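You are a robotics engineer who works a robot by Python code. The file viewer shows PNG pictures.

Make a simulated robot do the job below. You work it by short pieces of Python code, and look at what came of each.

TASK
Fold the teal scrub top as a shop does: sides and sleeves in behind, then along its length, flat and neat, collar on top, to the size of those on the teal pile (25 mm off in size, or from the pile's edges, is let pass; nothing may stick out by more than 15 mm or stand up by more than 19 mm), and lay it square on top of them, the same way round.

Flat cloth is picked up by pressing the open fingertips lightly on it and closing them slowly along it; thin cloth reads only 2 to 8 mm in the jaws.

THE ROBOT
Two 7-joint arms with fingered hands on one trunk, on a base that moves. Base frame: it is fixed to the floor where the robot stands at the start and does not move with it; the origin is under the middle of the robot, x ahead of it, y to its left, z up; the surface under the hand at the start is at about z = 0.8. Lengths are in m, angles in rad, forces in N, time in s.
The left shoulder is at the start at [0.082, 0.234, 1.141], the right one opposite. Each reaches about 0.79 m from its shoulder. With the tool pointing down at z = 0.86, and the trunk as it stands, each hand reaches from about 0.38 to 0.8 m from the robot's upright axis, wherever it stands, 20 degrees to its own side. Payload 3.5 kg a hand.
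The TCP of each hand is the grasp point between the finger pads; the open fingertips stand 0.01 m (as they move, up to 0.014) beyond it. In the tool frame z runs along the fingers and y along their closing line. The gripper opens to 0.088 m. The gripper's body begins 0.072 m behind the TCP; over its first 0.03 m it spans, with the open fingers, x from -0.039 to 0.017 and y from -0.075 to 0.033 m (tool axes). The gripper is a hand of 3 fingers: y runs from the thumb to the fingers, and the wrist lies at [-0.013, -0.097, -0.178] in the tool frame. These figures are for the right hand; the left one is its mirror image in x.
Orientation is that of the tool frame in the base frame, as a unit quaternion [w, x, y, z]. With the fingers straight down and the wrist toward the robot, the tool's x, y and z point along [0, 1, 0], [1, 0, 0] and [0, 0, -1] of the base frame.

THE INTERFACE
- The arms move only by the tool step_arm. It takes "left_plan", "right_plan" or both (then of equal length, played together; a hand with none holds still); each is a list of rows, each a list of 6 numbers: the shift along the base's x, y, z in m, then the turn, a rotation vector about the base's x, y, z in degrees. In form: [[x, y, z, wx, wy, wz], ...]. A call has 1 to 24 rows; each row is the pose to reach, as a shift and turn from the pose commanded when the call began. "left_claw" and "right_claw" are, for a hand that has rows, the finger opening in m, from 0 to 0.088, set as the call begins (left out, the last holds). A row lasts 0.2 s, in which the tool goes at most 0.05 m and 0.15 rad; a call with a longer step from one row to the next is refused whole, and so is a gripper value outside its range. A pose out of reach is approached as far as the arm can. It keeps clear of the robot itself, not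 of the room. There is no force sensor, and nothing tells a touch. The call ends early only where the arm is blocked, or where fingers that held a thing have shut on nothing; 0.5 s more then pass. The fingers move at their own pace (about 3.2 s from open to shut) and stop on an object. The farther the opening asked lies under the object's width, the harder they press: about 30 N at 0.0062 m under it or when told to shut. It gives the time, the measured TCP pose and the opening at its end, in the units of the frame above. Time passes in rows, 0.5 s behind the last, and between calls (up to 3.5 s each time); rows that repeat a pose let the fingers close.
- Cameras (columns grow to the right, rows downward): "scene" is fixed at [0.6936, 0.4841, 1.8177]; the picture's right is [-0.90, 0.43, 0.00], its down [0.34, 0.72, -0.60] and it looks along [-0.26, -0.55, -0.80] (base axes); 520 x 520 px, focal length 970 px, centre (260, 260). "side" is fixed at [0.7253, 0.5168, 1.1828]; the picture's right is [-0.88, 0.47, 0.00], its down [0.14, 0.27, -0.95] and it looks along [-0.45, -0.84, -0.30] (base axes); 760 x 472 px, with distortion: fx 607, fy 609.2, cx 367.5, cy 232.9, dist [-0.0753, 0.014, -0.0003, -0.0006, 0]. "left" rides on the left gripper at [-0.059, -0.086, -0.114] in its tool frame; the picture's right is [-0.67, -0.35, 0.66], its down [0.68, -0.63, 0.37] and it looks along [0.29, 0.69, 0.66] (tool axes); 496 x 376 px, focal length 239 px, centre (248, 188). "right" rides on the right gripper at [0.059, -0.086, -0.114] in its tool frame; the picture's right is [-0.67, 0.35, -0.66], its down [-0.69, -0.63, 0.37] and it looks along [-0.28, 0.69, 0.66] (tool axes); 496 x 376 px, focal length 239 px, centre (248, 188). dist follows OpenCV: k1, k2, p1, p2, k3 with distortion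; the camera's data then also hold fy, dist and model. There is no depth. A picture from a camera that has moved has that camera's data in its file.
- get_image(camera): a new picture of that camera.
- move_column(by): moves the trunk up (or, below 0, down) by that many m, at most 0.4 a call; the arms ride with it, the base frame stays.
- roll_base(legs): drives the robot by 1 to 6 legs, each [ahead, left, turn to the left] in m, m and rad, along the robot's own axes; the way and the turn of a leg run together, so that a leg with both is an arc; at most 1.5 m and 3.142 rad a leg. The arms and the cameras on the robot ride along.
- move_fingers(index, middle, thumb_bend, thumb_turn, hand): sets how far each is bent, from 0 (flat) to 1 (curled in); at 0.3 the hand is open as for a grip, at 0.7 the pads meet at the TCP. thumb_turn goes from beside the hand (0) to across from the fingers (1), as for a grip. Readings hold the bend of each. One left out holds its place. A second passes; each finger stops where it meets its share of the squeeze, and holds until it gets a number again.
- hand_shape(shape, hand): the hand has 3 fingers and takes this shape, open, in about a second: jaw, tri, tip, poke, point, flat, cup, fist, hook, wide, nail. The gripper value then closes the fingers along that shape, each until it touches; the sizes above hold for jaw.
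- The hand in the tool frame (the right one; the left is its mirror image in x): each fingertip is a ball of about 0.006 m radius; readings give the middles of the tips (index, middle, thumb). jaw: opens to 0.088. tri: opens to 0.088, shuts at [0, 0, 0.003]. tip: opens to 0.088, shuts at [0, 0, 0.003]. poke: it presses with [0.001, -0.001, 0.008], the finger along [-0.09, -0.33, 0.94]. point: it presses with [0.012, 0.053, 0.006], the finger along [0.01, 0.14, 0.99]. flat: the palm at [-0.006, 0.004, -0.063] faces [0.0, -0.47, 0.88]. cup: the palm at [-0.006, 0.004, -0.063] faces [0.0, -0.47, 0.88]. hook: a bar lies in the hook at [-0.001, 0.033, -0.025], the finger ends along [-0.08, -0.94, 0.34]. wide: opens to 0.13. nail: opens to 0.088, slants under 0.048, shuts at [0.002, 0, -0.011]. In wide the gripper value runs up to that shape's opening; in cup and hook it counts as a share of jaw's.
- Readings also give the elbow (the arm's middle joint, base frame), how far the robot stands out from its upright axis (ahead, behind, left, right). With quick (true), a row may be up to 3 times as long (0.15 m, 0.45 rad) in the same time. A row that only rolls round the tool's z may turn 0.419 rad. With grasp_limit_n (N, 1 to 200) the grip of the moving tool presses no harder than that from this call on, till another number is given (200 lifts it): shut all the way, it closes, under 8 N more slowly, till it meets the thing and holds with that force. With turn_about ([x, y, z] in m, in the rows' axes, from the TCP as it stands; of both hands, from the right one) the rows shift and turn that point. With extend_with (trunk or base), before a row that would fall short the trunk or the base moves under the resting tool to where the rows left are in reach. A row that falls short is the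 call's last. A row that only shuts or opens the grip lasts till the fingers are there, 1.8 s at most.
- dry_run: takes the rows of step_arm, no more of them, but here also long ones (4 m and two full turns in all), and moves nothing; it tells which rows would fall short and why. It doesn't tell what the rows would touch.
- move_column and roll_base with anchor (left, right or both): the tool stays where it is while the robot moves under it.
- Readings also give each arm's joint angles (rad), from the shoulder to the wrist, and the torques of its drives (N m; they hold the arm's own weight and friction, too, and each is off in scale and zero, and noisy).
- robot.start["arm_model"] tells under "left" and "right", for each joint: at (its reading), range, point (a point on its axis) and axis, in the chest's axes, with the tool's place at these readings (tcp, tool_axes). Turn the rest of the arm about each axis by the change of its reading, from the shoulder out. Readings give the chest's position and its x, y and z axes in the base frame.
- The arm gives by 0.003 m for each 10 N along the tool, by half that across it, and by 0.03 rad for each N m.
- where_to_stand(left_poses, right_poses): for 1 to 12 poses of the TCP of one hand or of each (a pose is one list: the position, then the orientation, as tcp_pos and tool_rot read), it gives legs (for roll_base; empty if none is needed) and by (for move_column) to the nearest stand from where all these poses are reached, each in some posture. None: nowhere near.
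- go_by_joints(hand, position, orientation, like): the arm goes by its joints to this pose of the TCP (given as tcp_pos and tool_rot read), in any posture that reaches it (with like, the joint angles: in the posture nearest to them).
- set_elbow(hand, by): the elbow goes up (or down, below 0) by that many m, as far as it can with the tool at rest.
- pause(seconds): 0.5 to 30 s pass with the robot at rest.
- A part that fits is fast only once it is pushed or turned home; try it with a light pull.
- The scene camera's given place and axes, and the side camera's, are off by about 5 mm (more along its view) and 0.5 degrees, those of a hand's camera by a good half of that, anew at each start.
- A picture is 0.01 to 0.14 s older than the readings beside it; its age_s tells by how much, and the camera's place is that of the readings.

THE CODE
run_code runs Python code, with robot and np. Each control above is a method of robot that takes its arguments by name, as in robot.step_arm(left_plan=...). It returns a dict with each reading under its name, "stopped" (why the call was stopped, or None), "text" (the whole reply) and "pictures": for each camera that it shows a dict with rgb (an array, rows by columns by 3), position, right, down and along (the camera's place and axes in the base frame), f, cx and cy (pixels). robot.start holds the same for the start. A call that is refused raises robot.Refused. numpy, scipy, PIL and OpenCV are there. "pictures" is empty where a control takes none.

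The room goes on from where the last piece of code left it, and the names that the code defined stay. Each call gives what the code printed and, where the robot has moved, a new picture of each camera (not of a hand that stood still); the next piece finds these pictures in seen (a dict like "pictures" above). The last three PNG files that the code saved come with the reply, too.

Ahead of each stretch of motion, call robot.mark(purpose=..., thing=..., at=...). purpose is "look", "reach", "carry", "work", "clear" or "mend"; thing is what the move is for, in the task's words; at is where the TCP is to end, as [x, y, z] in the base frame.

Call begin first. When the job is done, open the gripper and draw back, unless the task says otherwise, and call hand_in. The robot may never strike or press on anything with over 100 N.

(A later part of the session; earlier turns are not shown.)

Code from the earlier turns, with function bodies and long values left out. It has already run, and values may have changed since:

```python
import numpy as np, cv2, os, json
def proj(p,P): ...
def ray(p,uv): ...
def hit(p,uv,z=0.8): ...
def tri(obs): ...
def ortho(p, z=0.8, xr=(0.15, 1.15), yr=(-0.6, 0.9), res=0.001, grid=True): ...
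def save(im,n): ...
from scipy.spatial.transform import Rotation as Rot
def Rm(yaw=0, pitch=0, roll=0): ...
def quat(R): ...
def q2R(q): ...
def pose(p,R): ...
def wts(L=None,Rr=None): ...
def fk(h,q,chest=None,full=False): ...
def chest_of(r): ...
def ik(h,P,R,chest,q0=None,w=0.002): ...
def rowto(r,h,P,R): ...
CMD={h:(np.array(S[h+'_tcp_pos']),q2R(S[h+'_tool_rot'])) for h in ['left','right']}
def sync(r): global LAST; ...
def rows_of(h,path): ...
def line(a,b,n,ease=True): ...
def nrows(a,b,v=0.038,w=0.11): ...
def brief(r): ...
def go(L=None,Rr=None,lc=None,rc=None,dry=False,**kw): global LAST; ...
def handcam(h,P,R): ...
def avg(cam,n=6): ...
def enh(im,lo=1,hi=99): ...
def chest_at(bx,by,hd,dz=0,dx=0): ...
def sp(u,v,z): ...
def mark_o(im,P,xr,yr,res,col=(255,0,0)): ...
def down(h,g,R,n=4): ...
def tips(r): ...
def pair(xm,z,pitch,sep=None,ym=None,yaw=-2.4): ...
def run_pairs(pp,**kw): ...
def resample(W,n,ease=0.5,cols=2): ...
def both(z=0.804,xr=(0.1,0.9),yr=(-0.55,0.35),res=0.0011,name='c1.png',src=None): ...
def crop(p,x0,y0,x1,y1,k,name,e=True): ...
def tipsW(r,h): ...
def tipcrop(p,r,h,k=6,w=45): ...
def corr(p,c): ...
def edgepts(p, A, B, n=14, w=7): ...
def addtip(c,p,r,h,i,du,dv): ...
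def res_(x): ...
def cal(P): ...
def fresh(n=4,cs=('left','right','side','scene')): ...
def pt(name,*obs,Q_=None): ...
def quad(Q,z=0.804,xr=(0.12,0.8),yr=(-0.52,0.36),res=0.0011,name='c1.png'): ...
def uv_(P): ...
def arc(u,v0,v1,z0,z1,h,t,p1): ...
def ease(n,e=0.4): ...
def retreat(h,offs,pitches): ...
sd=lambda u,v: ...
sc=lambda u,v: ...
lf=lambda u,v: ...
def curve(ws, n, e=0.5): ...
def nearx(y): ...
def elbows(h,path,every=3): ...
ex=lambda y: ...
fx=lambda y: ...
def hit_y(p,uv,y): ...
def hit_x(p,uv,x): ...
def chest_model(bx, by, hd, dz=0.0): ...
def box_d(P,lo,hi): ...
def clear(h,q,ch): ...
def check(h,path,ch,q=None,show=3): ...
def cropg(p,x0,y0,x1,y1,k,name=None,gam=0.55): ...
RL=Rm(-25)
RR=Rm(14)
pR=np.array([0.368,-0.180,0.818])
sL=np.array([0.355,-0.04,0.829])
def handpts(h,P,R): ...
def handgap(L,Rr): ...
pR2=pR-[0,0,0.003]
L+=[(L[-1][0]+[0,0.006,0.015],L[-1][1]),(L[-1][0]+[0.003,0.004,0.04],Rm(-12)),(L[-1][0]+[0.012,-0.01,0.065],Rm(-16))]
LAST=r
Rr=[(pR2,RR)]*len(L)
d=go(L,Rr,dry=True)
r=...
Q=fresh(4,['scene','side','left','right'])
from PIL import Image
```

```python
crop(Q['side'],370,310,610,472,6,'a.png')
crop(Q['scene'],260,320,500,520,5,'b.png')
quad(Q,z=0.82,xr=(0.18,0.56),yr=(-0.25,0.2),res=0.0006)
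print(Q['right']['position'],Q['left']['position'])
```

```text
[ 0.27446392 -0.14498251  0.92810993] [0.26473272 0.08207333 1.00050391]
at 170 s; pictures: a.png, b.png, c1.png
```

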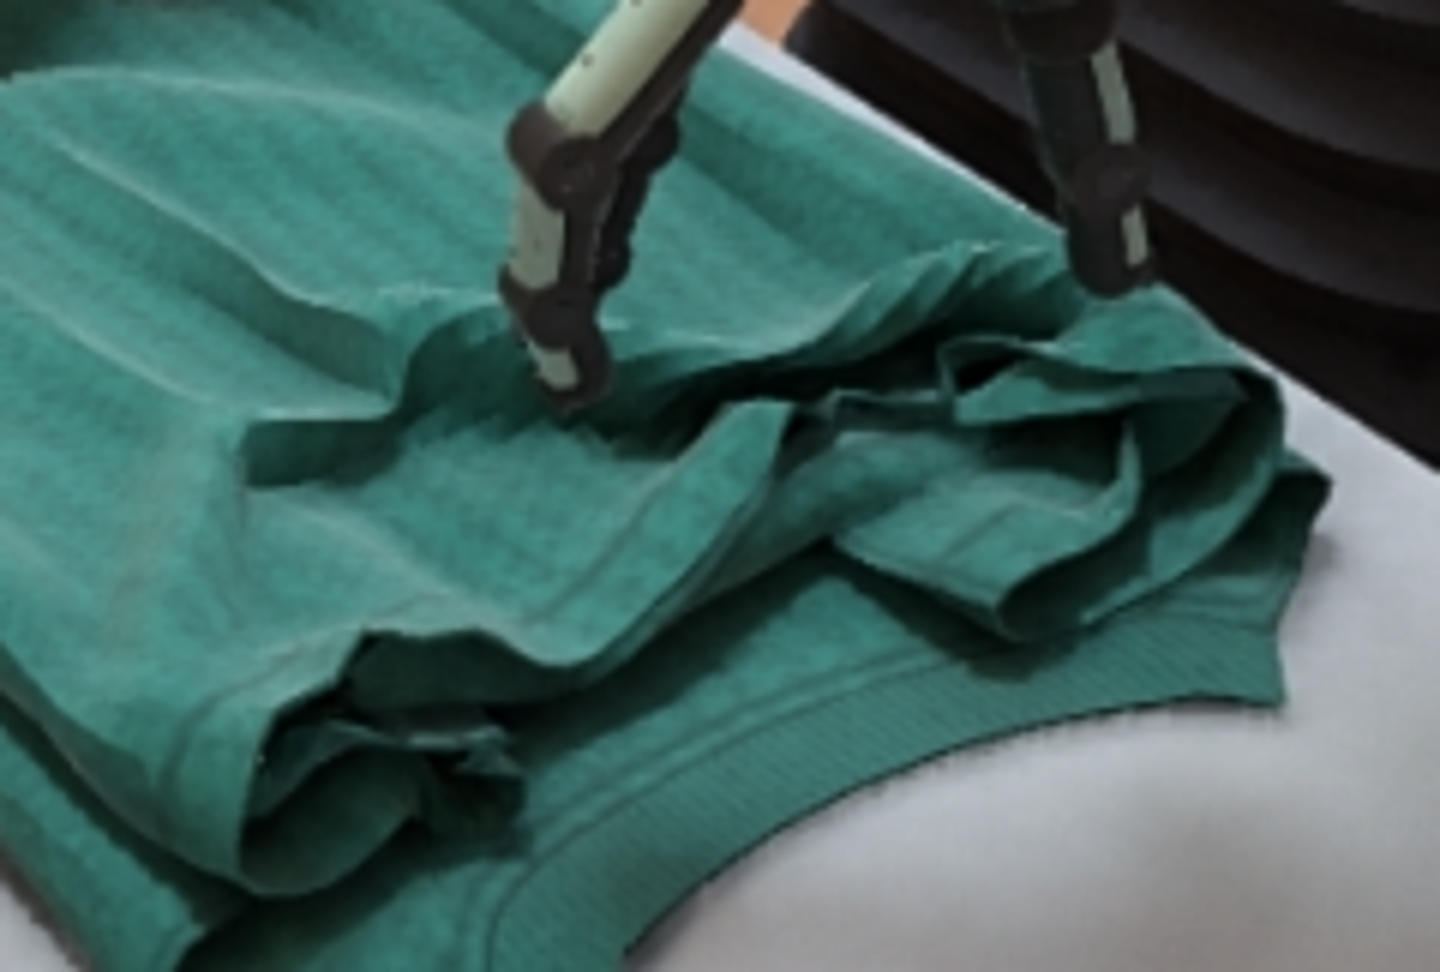

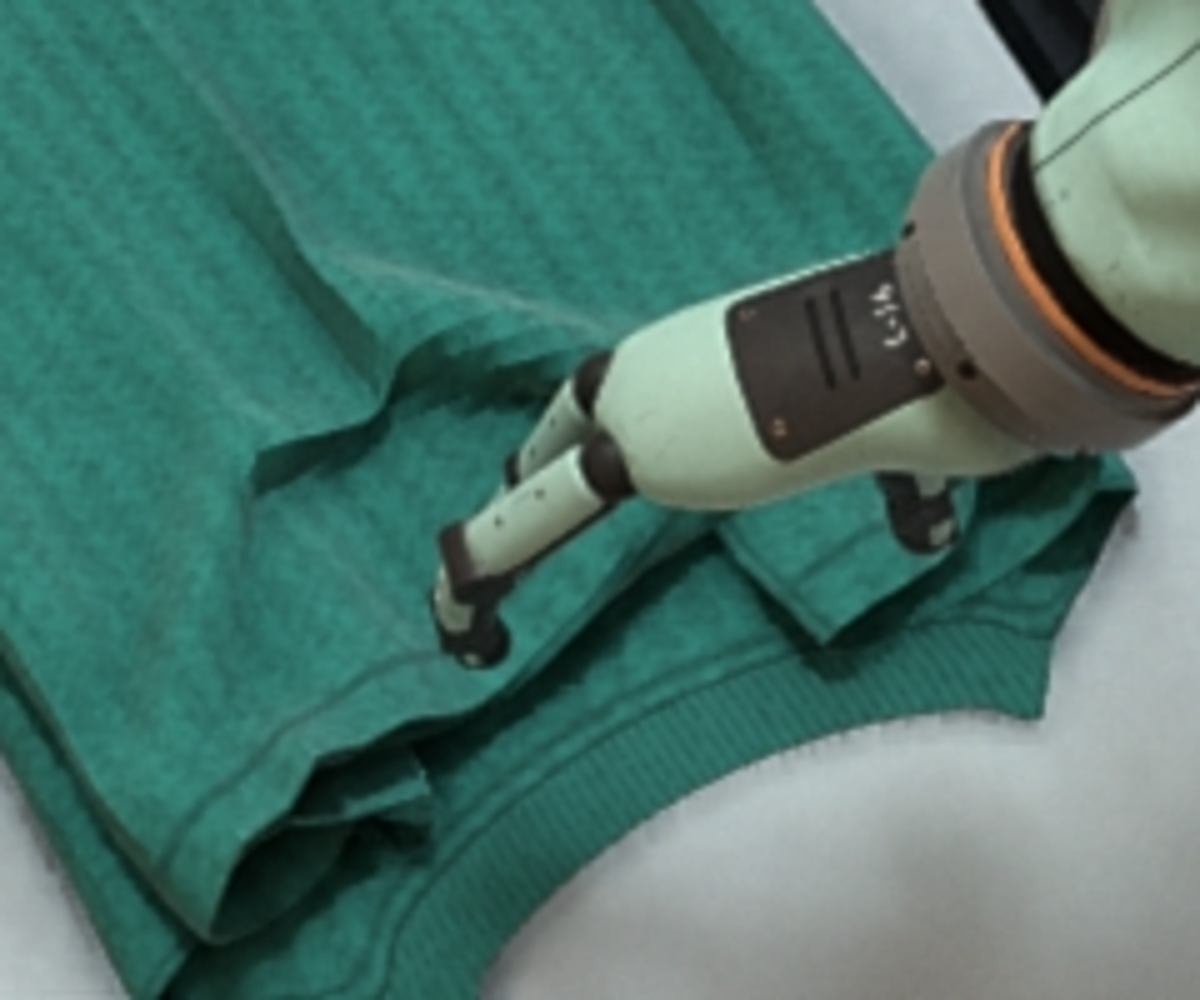

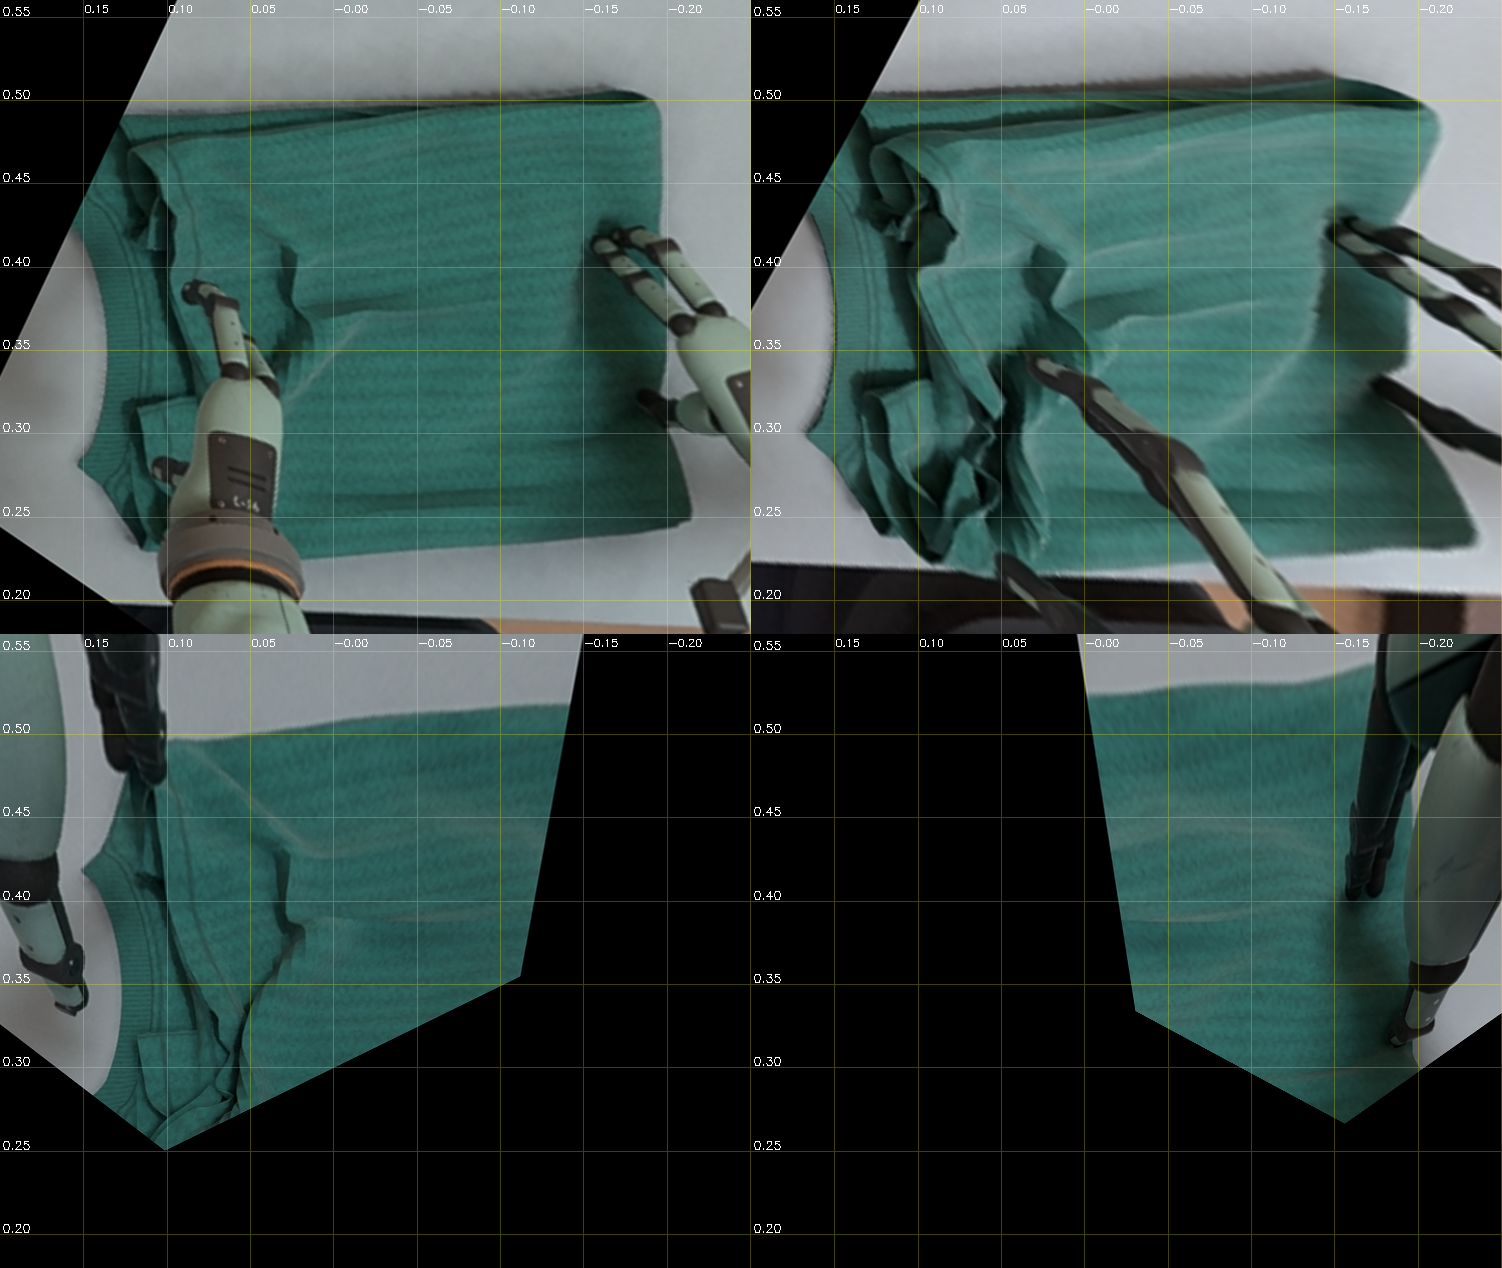

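```python
crop(Q['left'],290,120,496,376,5,'a.png')
s=lambda u,v:('side',(370+u/6,310+v/6))
sc=lambda u,v:('scene',(260+u/5,320+v/5))
pt('ruck far end top',s(245,425),sc(257,455))
pt('ruck bend',s(395,410),sc(380,408))
pt('ruck crest',s(470,305),sc(470,318))
pt('flap corner',s(1000,615),sc(825,640))
pt('far hem corner bottom',s(255,890),sc(215,940))
pt('far hem top',s(365,635),sc(318,762))
pt('collar tip',s(1283,705),sc(1040,716))
pt('shoulder',s(1330,480),sc(1135,490))
```

```text
ruck far end top [0.412  0.0272 0.8309] [0.0014 0.0014]
ruck bend [0.3783 0.0252 0.8232] [0.0009 0.0009]
ruck crest [0.3539 0.0173 0.8345] [0.003 0.003]
flap corner [0.3099 0.1141 0.8091] [0.0001 0.0001]
far hem corner bottom [0.4685 0.1208 0.8154] [0.0007 0.0007]
far hem top [0.4365 0.1028 0.8402] [0.0014 0.0014]
collar tip [0.271  0.1462 0.7965] [0.0004 0.0004]
shoulder [0.2258 0.1123 0.8096] [0.0001 0.0001]
at 170 s; pictures: a.png
```

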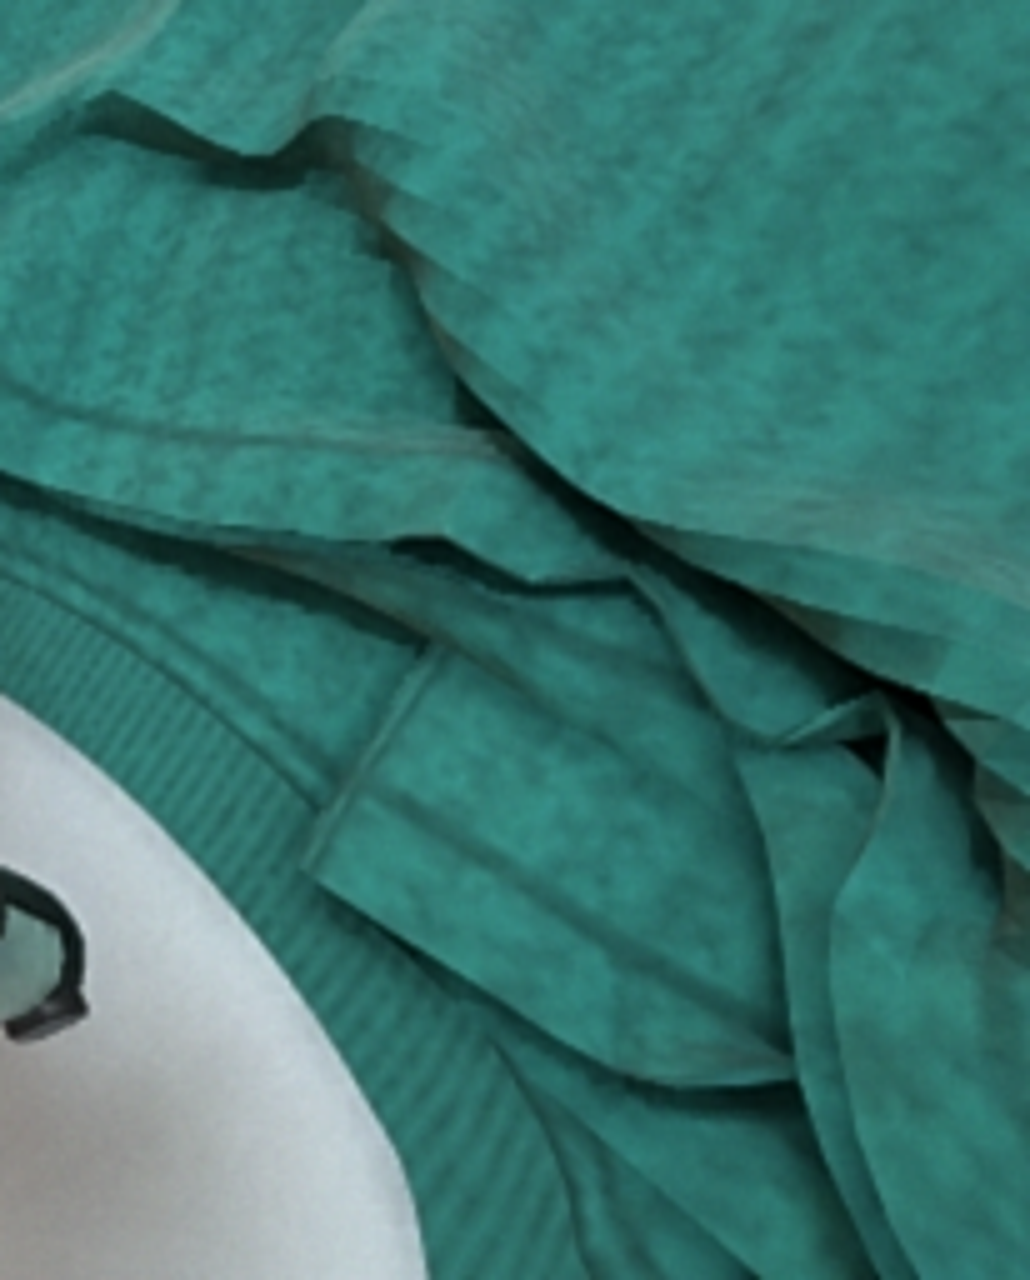

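```python
R=Rm(-10,-2)
g=np.array([0.297,0.071,0.8175]); e=np.array([0.304,0.118,0.8175])
L=curve([CMD['left'],(np.array([0.305,0.085,0.862]),R),(g+[0,0.003,0.012],R)],5)+[(g+[0,0.001,0.004],R),(g,R)]
L+=line((g,R),(e,R),6)
L+=curve([(e,R),(e+[0.003,0.012,0.02],R),(np.array([0.33,0.15,0.90]),Rm(-16))],4)
check('left',L,chest_of(LAST),show=0)
p,Rr_=CMD['right']; Rr=[(p+[0,0,-0.001],Rr_)]*len(L)
d=go(L,Rr,dry=True)
if 'every row' in d['text']:
    robot.mark(purpose='work',thing='teal scrub top: draw the ruck out of the hem',at=[0.304,0.118,0.8175])
    go(L,Rr)
    Q=fresh(4)
    crop(Q['side'],370,310,610,472,6,'a.png')
    crop(Q['scene'],260,320,500,520,5,'b.png')
    quad(Q,z=0.82,xr=(0.18,0.56),yr=(-0.25,0.2),res=0.0006)
```

```text
left worst clear (cab,tab,wall,body) [0.1  0.07 0.32 0.15] maxerr 0.0
every row is in reach
left fingertips at the last pose, as now bent (base frame): [[0.373, 0.132, 0.897], [0.378, 0.145, 0.897], [0.283, 0.163, 0.898]]
right fingertips at the last pose, as now bent (base frame): [[0.415, -0.163, 0.812], [0.419, -0.177, 0.811], [0.323, -0.19, 0.813]]
stopped: None t 176.8
  left [0.33   0.1504 0.8994] w 0.0805 q [ 1.37  1.7  -1.52  2.37  1.06 -0.87  1.36] elb [0.078, 0.396, 1.198] tq [5.82, 3.23, 4.77, -0.11, -0.05, 0.05, 0.02]
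  right [ 0.3678 -0.1797  0.8161] w 0.0774 q [ 1.43  0.78 -1.57  1.98  0.98 -1.35  1.91] elb [0.232, -0.484, 1.091] tq [9.16, 3.76, 4.4, 0.43, 0.15, -0.01, -0.06]
  base [-0.1067, -0.1157, -0.04] chest [-0.0874, -0.1165, 1.1317] [0.9863, -0.0373, -0.161] [-0.21, 0.244] [0.54, 0.25, 0.6, 0.42]
at 184 s; pictures: scene, left, side, a.png, b.png, c1.png
```

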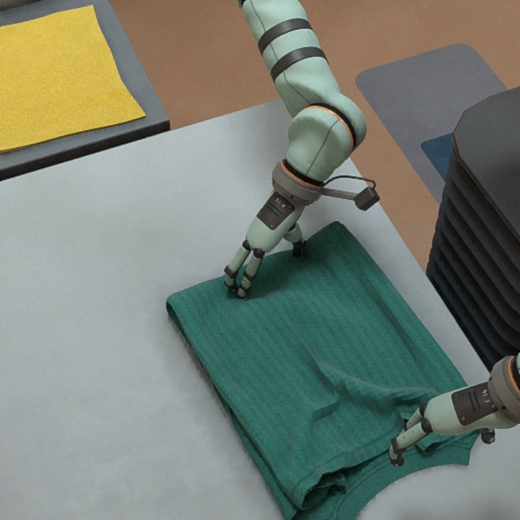

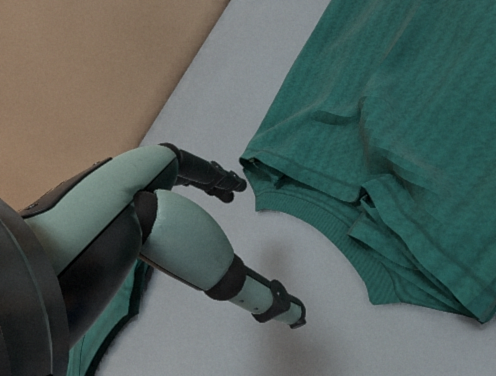

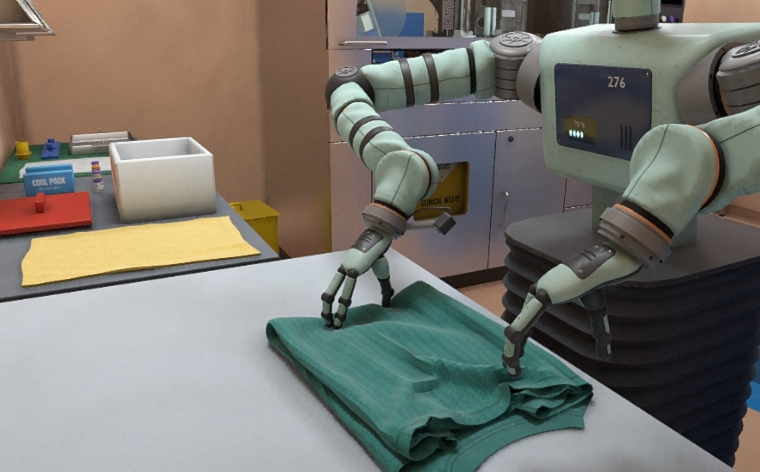

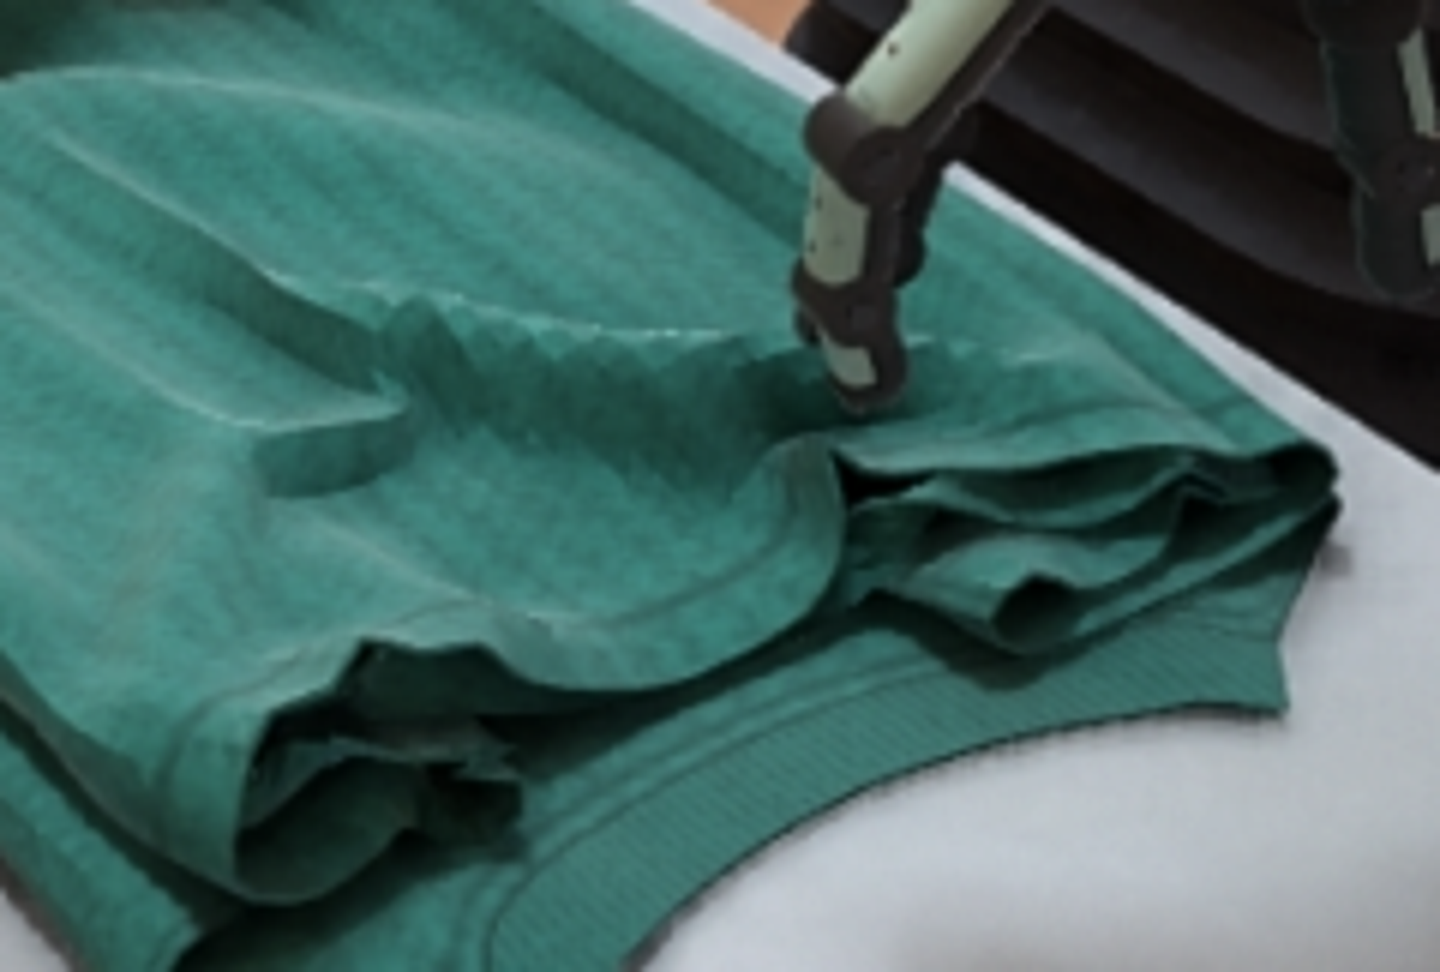

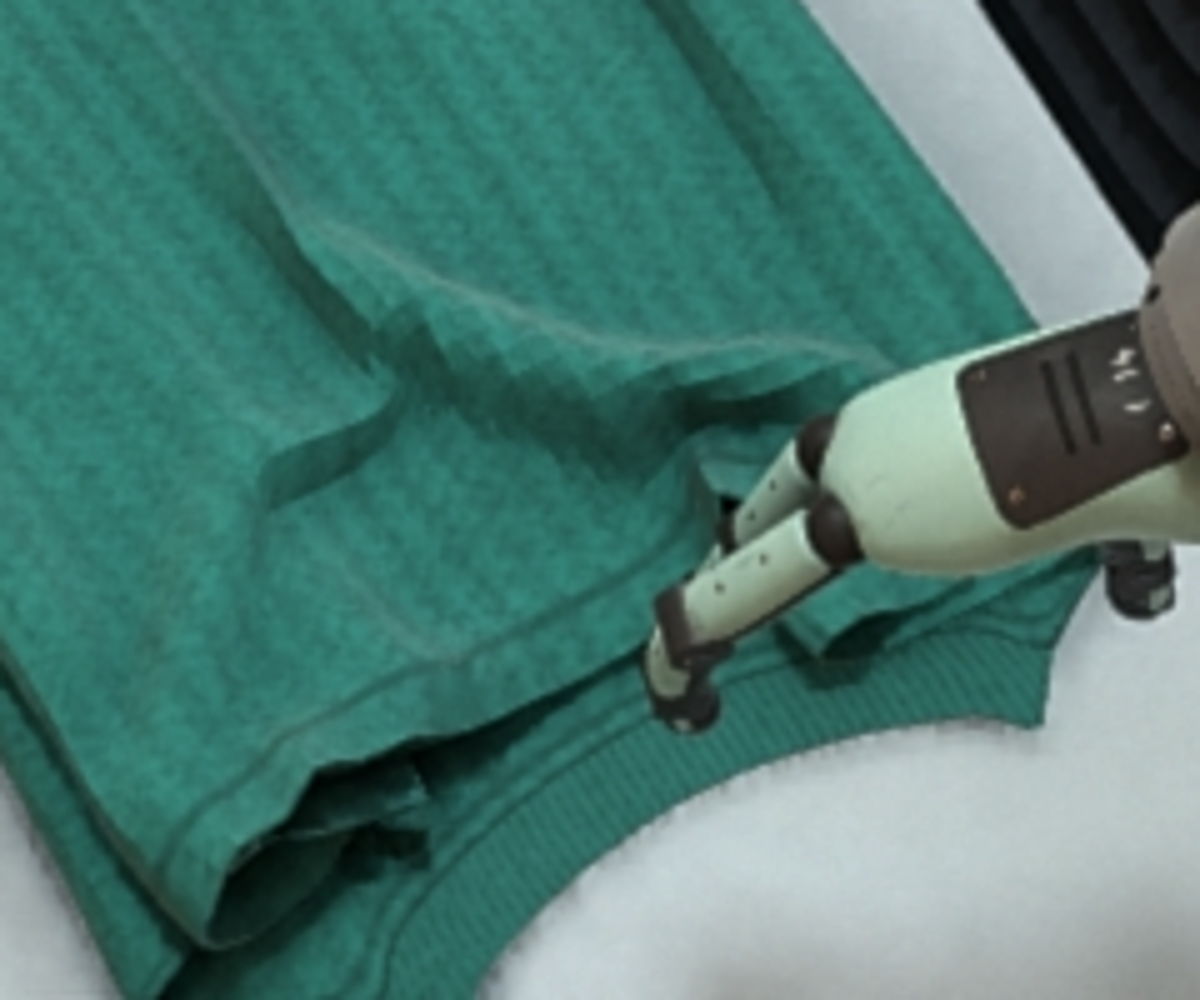

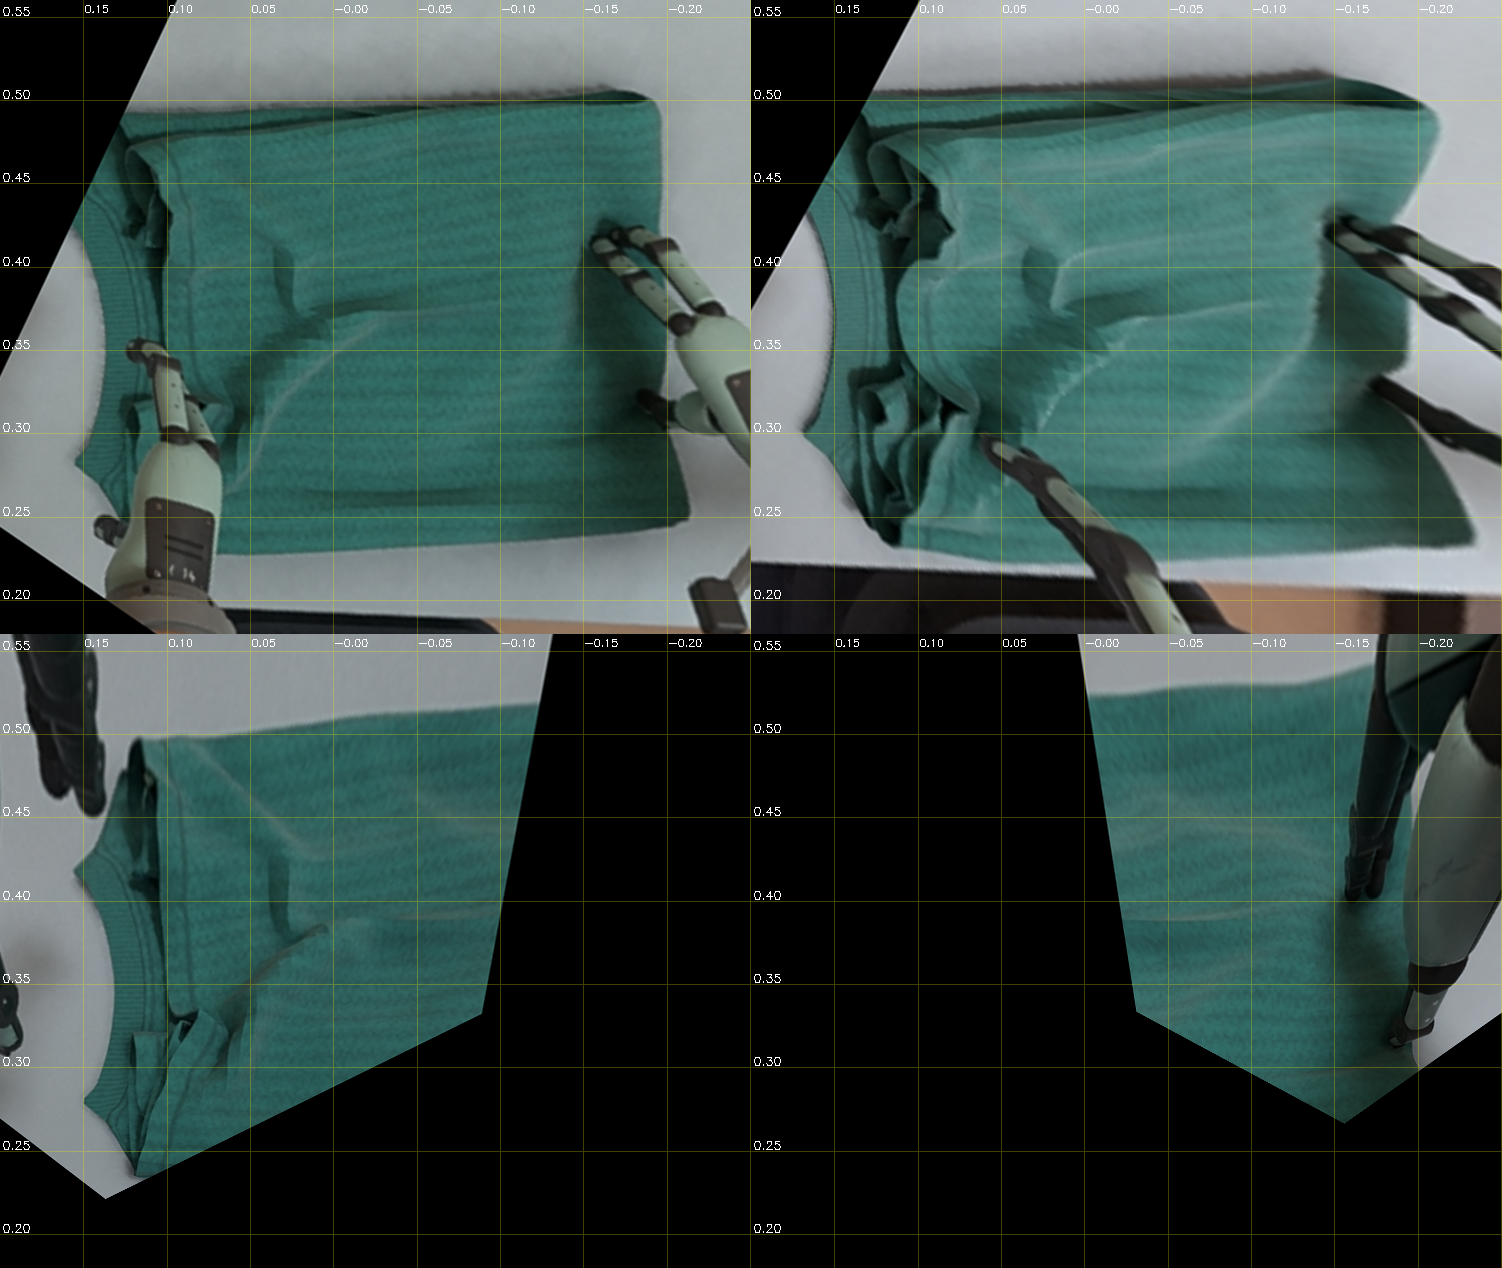

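```python
RR=Rm(80); RL=Rm(-80)
gr=np.array([0.243,0.040,0.8155]); gl=np.array([0.362,0.040,0.8172])
p,R0=CMD['right']
Rr=curve([(p,R0),(p+[-0.002,0.004,0.03],R0),(np.array([0.30,-0.09,0.875]),Rm(50)),(gr+[0.003,-0.012,0.045],RR),(gr+[0,0,0.012],RR)],12)+[(gr+[0,0,0.004],RR),(gr,RR),(gr,RR)]
L=curve([CMD['left'],(gl+[0,0.02,0.055],Rm(-72)),(gl+[0,0,0.014],RL)],13)+[(gl+[0,0,0.005],RL),(gl,RL)]
e=np.array([0.478,0.052,0.8195])
L2=line((gl,RL),(e,RL),8)
L+=L2; Rr+=[(gr,RR)]*len(L2)
ch=chest_of(LAST)
check('left',L,ch,show=6); check('right',Rr,ch,show=6); handgap(L,Rr)
d=go(L,Rr,dry=True); print(len(L))
```

```text
left [0.33 0.14 0.9 ] err 0.0 0.0 elb [0.09 0.39 1.19] clr [0.12 0.15 0.33 0.17] q [ 1.4  1.7 -1.5  2.3  1.1 -0.9  1.3]
   left [0.36 0.07 0.88] err 0.0 0.0 elb [0.15 0.36 1.17] clr [0.13 0.13 0.36 0.15] q [ 1.5  1.4 -1.6  2.1  1.5 -0.6  0.4]
   left [0.36 0.04 0.83] err 0.0 0.0 elb [0.19 0.34 1.12] clr [0.12 0.08 0.38 0.15] q [ 1.3  1.2 -1.5  1.8  2.1 -0.7 -0.5]
   left [0.42 0.05 0.82] err 0.0 0.0 elb [0.21 0.31 1.1 ] clr [0.13 0.07 0.41 0.14] q [ 1.3  1.1 -1.4  1.6  2.2 -0.9 -0.7]
   left [0.48 0.05 0.82] err 0.0 0.0 elb [0.23 0.28 1.08] clr [0.15 0.07 0.44 0.13] q [ 1.3  0.9 -1.3  1.2  2.4 -1.  -0.8]
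left worst clear (cab,tab,wall,body) [0.12 0.07 0.33 0.13] maxerr 0.0
   right [ 0.37 -0.18  0.84] err 0.0 0.0 elb [ 0.23 -0.48  1.11] clr [0.56 0.09 0.92 0.11] q [ 1.5  0.8 -1.5  2.   1.  -1.4  1.9]
   right [ 0.31 -0.1   0.87] err 0.0 0.0 elb [ 0.24 -0.46  1.14] clr [0.52 0.12 0.88 0.1 ] q [ 1.6  0.8 -1.6  2.   1.2 -0.9  1. ]
   right [0.24 0.04 0.82] err 0.0 0.0 elb [ 0.26 -0.33  1.09] clr [0.38 0.07 0.75 0.06] q [ 1.6  0.3 -1.6  1.7  1.2 -0.8  0.8]
   right [0.24 0.04 0.82] err 0.0 0.0 elb [ 0.26 -0.33  1.09] clr [0.38 0.06 0.75 0.06] q [ 1.6  0.3 -1.6  1.7  1.2 -0.8  0.8]
   right [0.24 0.04 0.82] err 0.0 0.0 elb [ 0.26 -0.33  1.09] clr [0.38 0.06 0.75 0.06] q [ 1.6  0.3 -1.6  1.7  1.2 -0.8  0.8]
right worst clear (cab,tab,wall,body) [0.38 0.06 0.75 0.06] maxerr 0.0
hand gap [0.213 0.209 0.194 0.168 0.141 0.108 0.082 0.058 0.033 0.027 0.027 0.029
 0.03  0.029 0.029 0.039 0.048 0.06  0.073 0.088 0.102 0.114 0.123]
every row is in reach
left fingertips at the last pose, as now bent (base frame): [[0.481, 0.005, 0.816], [0.495, 0.006, 0.816], [0.469, 0.1, 0.817]]
right fingertips at the last pose, as now bent (base frame): [[0.247, 0.089, 0.813], [0.26, 0.088, 0.812], [0.234, -0.006, 0.815]]
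23
at 186 s; pictures: scene, side
```

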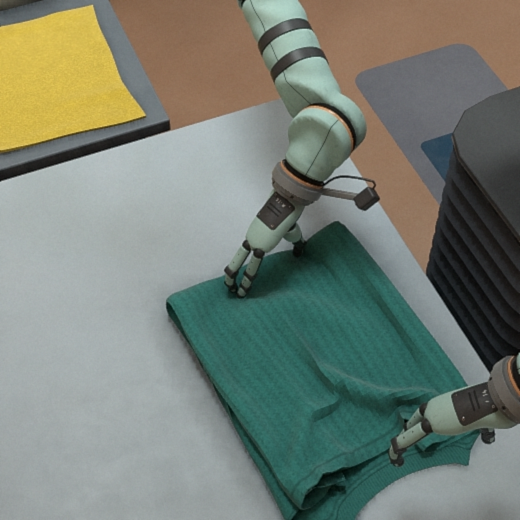

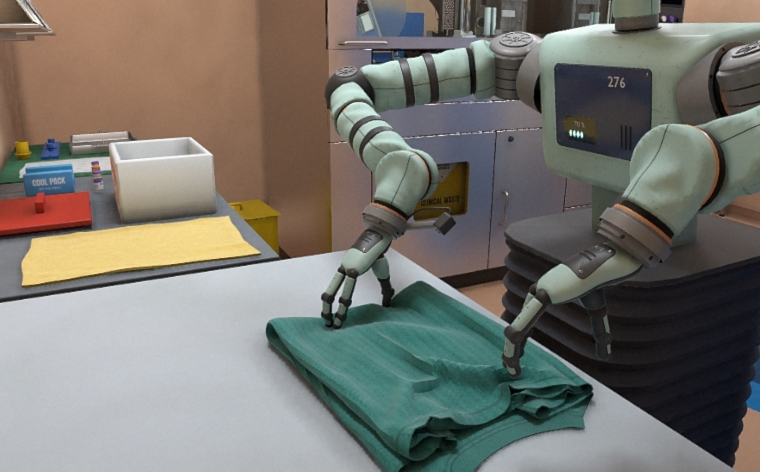

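```python
e=np.array([0.472,0.052,0.8195]); L=L[:15]+line((gl,RL),(e,RL),8)
robot.mark(purpose='work',thing='teal scrub top: smooth the hem crosswise',at=e.tolist())
go(L,Rr)
Q=fresh(4)
crop(Q['side'],370,310,610,472,6,'a.png')
crop(Q['scene'],260,320,500,520,5,'b.png')
quad(Q,z=0.82,xr=(0.18,0.56),yr=(-0.25,0.2),res=0.0006)
```

```text
Traceback (most recent call last):
  File "code78", line 3, in <module>
    go(L,Rr)
    ~~^^^^^^
  File "code6", line 36, in go
    r=robot.step_arm(**a,**kw); LAST=r
Refused: row 5 steps farther than a row can; nothing moved
at 187 s; pictures: scene, side
```

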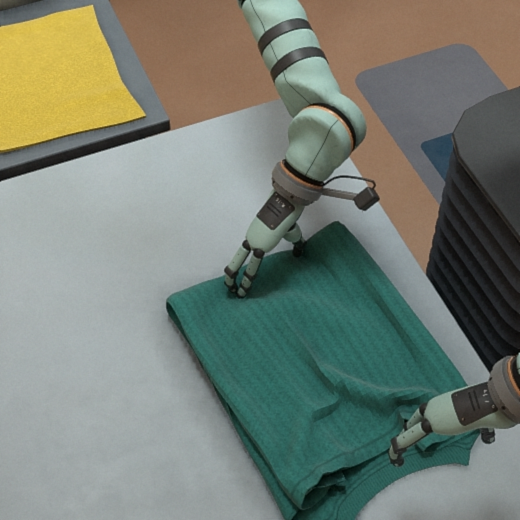

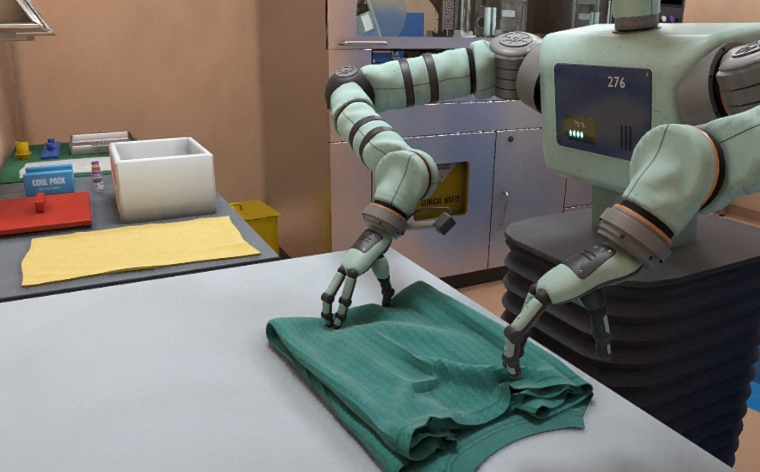

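```python
def steps(h,path):
    pp=[CMD[h]]+list(path)
    d=[np.linalg.norm(np.array(pp[i+1][0])-pp[i][0]) for i in range(len(path))]
    a=[Rot.from_matrix(pp[i+1][1]@pp[i][1].T).magnitude() for i in range(len(path))]
    print(h,len(path),'max step',round(max(d),3),round(max(a),3)); return max(d)<=0.0495 and max(a)<=0.149
gr=np.array([0.245,0.040,0.8155])
Rr=curve([(p,R0),(p+[-0.002,0.004,0.03],Rm(20)),(np.array([0.30,-0.09,0.875]),Rm(50)),(gr+[0.003,-0.012,0.045],Rm(76)),(gr+[0,0,0.012],RR)],13,0.3)+[(gr+[0,0,0.004],RR),(gr,RR),(gr,RR)]
L=curve([CMD['left'],(gl+[0,0.02,0.055],Rm(-70)),(gl+[0,0,0.014],RL)],14,0.3)+[(gl+[0,0,0.005],RL),(gl,RL)]
L2=line((gl,RL),(e,RL),8); L+=L2; Rr+=[(gr,RR)]*8
handgap(L,Rr)
if steps('left',L)&steps('right',Rr):
    robot.mark(purpose='work',thing='teal scrub top: smooth the hem crosswise',at=e.tolist())
    go(L,Rr)
    Q=fresh(4)
    crop(Q['side'],370,310,610,472,6,'a.png')
    crop(Q['scene'],260,320,500,520,5,'b.png')
    quad(Q,z=0.82,xr=(0.18,0.56),yr=(-0.25,0.2),res=0.0006)
```

```text
hand gap [0.227 0.225 0.208 0.189 0.159 0.119 0.087 0.063 0.037 0.026 0.026 0.026
 0.028 0.028 0.027 0.027 0.036 0.046 0.057 0.07  0.083 0.096 0.108 0.116]
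left 24 max step 0.017 0.092
right 24 max step 0.043 0.133
stopped: None t 193.5
  left [0.4718 0.0516 0.8189] w 0.0812 q [ 1.33  0.98 -1.4   1.28  2.42 -0.97 -0.85] elb [0.229, 0.282, 1.095] tq [12.84, 4.15, 4.7, -0.61, 0.13, 0.2, 0.04]
  right [0.2442 0.0403 0.8154] w 0.0814 q [ 1.62  0.27 -1.65  1.71  1.21 -0.74  0.81] elb [0.261, -0.326, 1.098] tq [11.88, 2.84, 6.61, 0.67, -0.03, 0.17, -0.08]
  base [-0.1067, -0.1157, -0.04] chest [-0.0863, -0.1161, 1.1326] [0.9862, -0.0374, -0.1611] [-0.21, 0.244] [0.62, 0.25, 0.48, 0.3]
at 194 s; pictures: scene, right, left, side, a.png, b.png, c1.png
```

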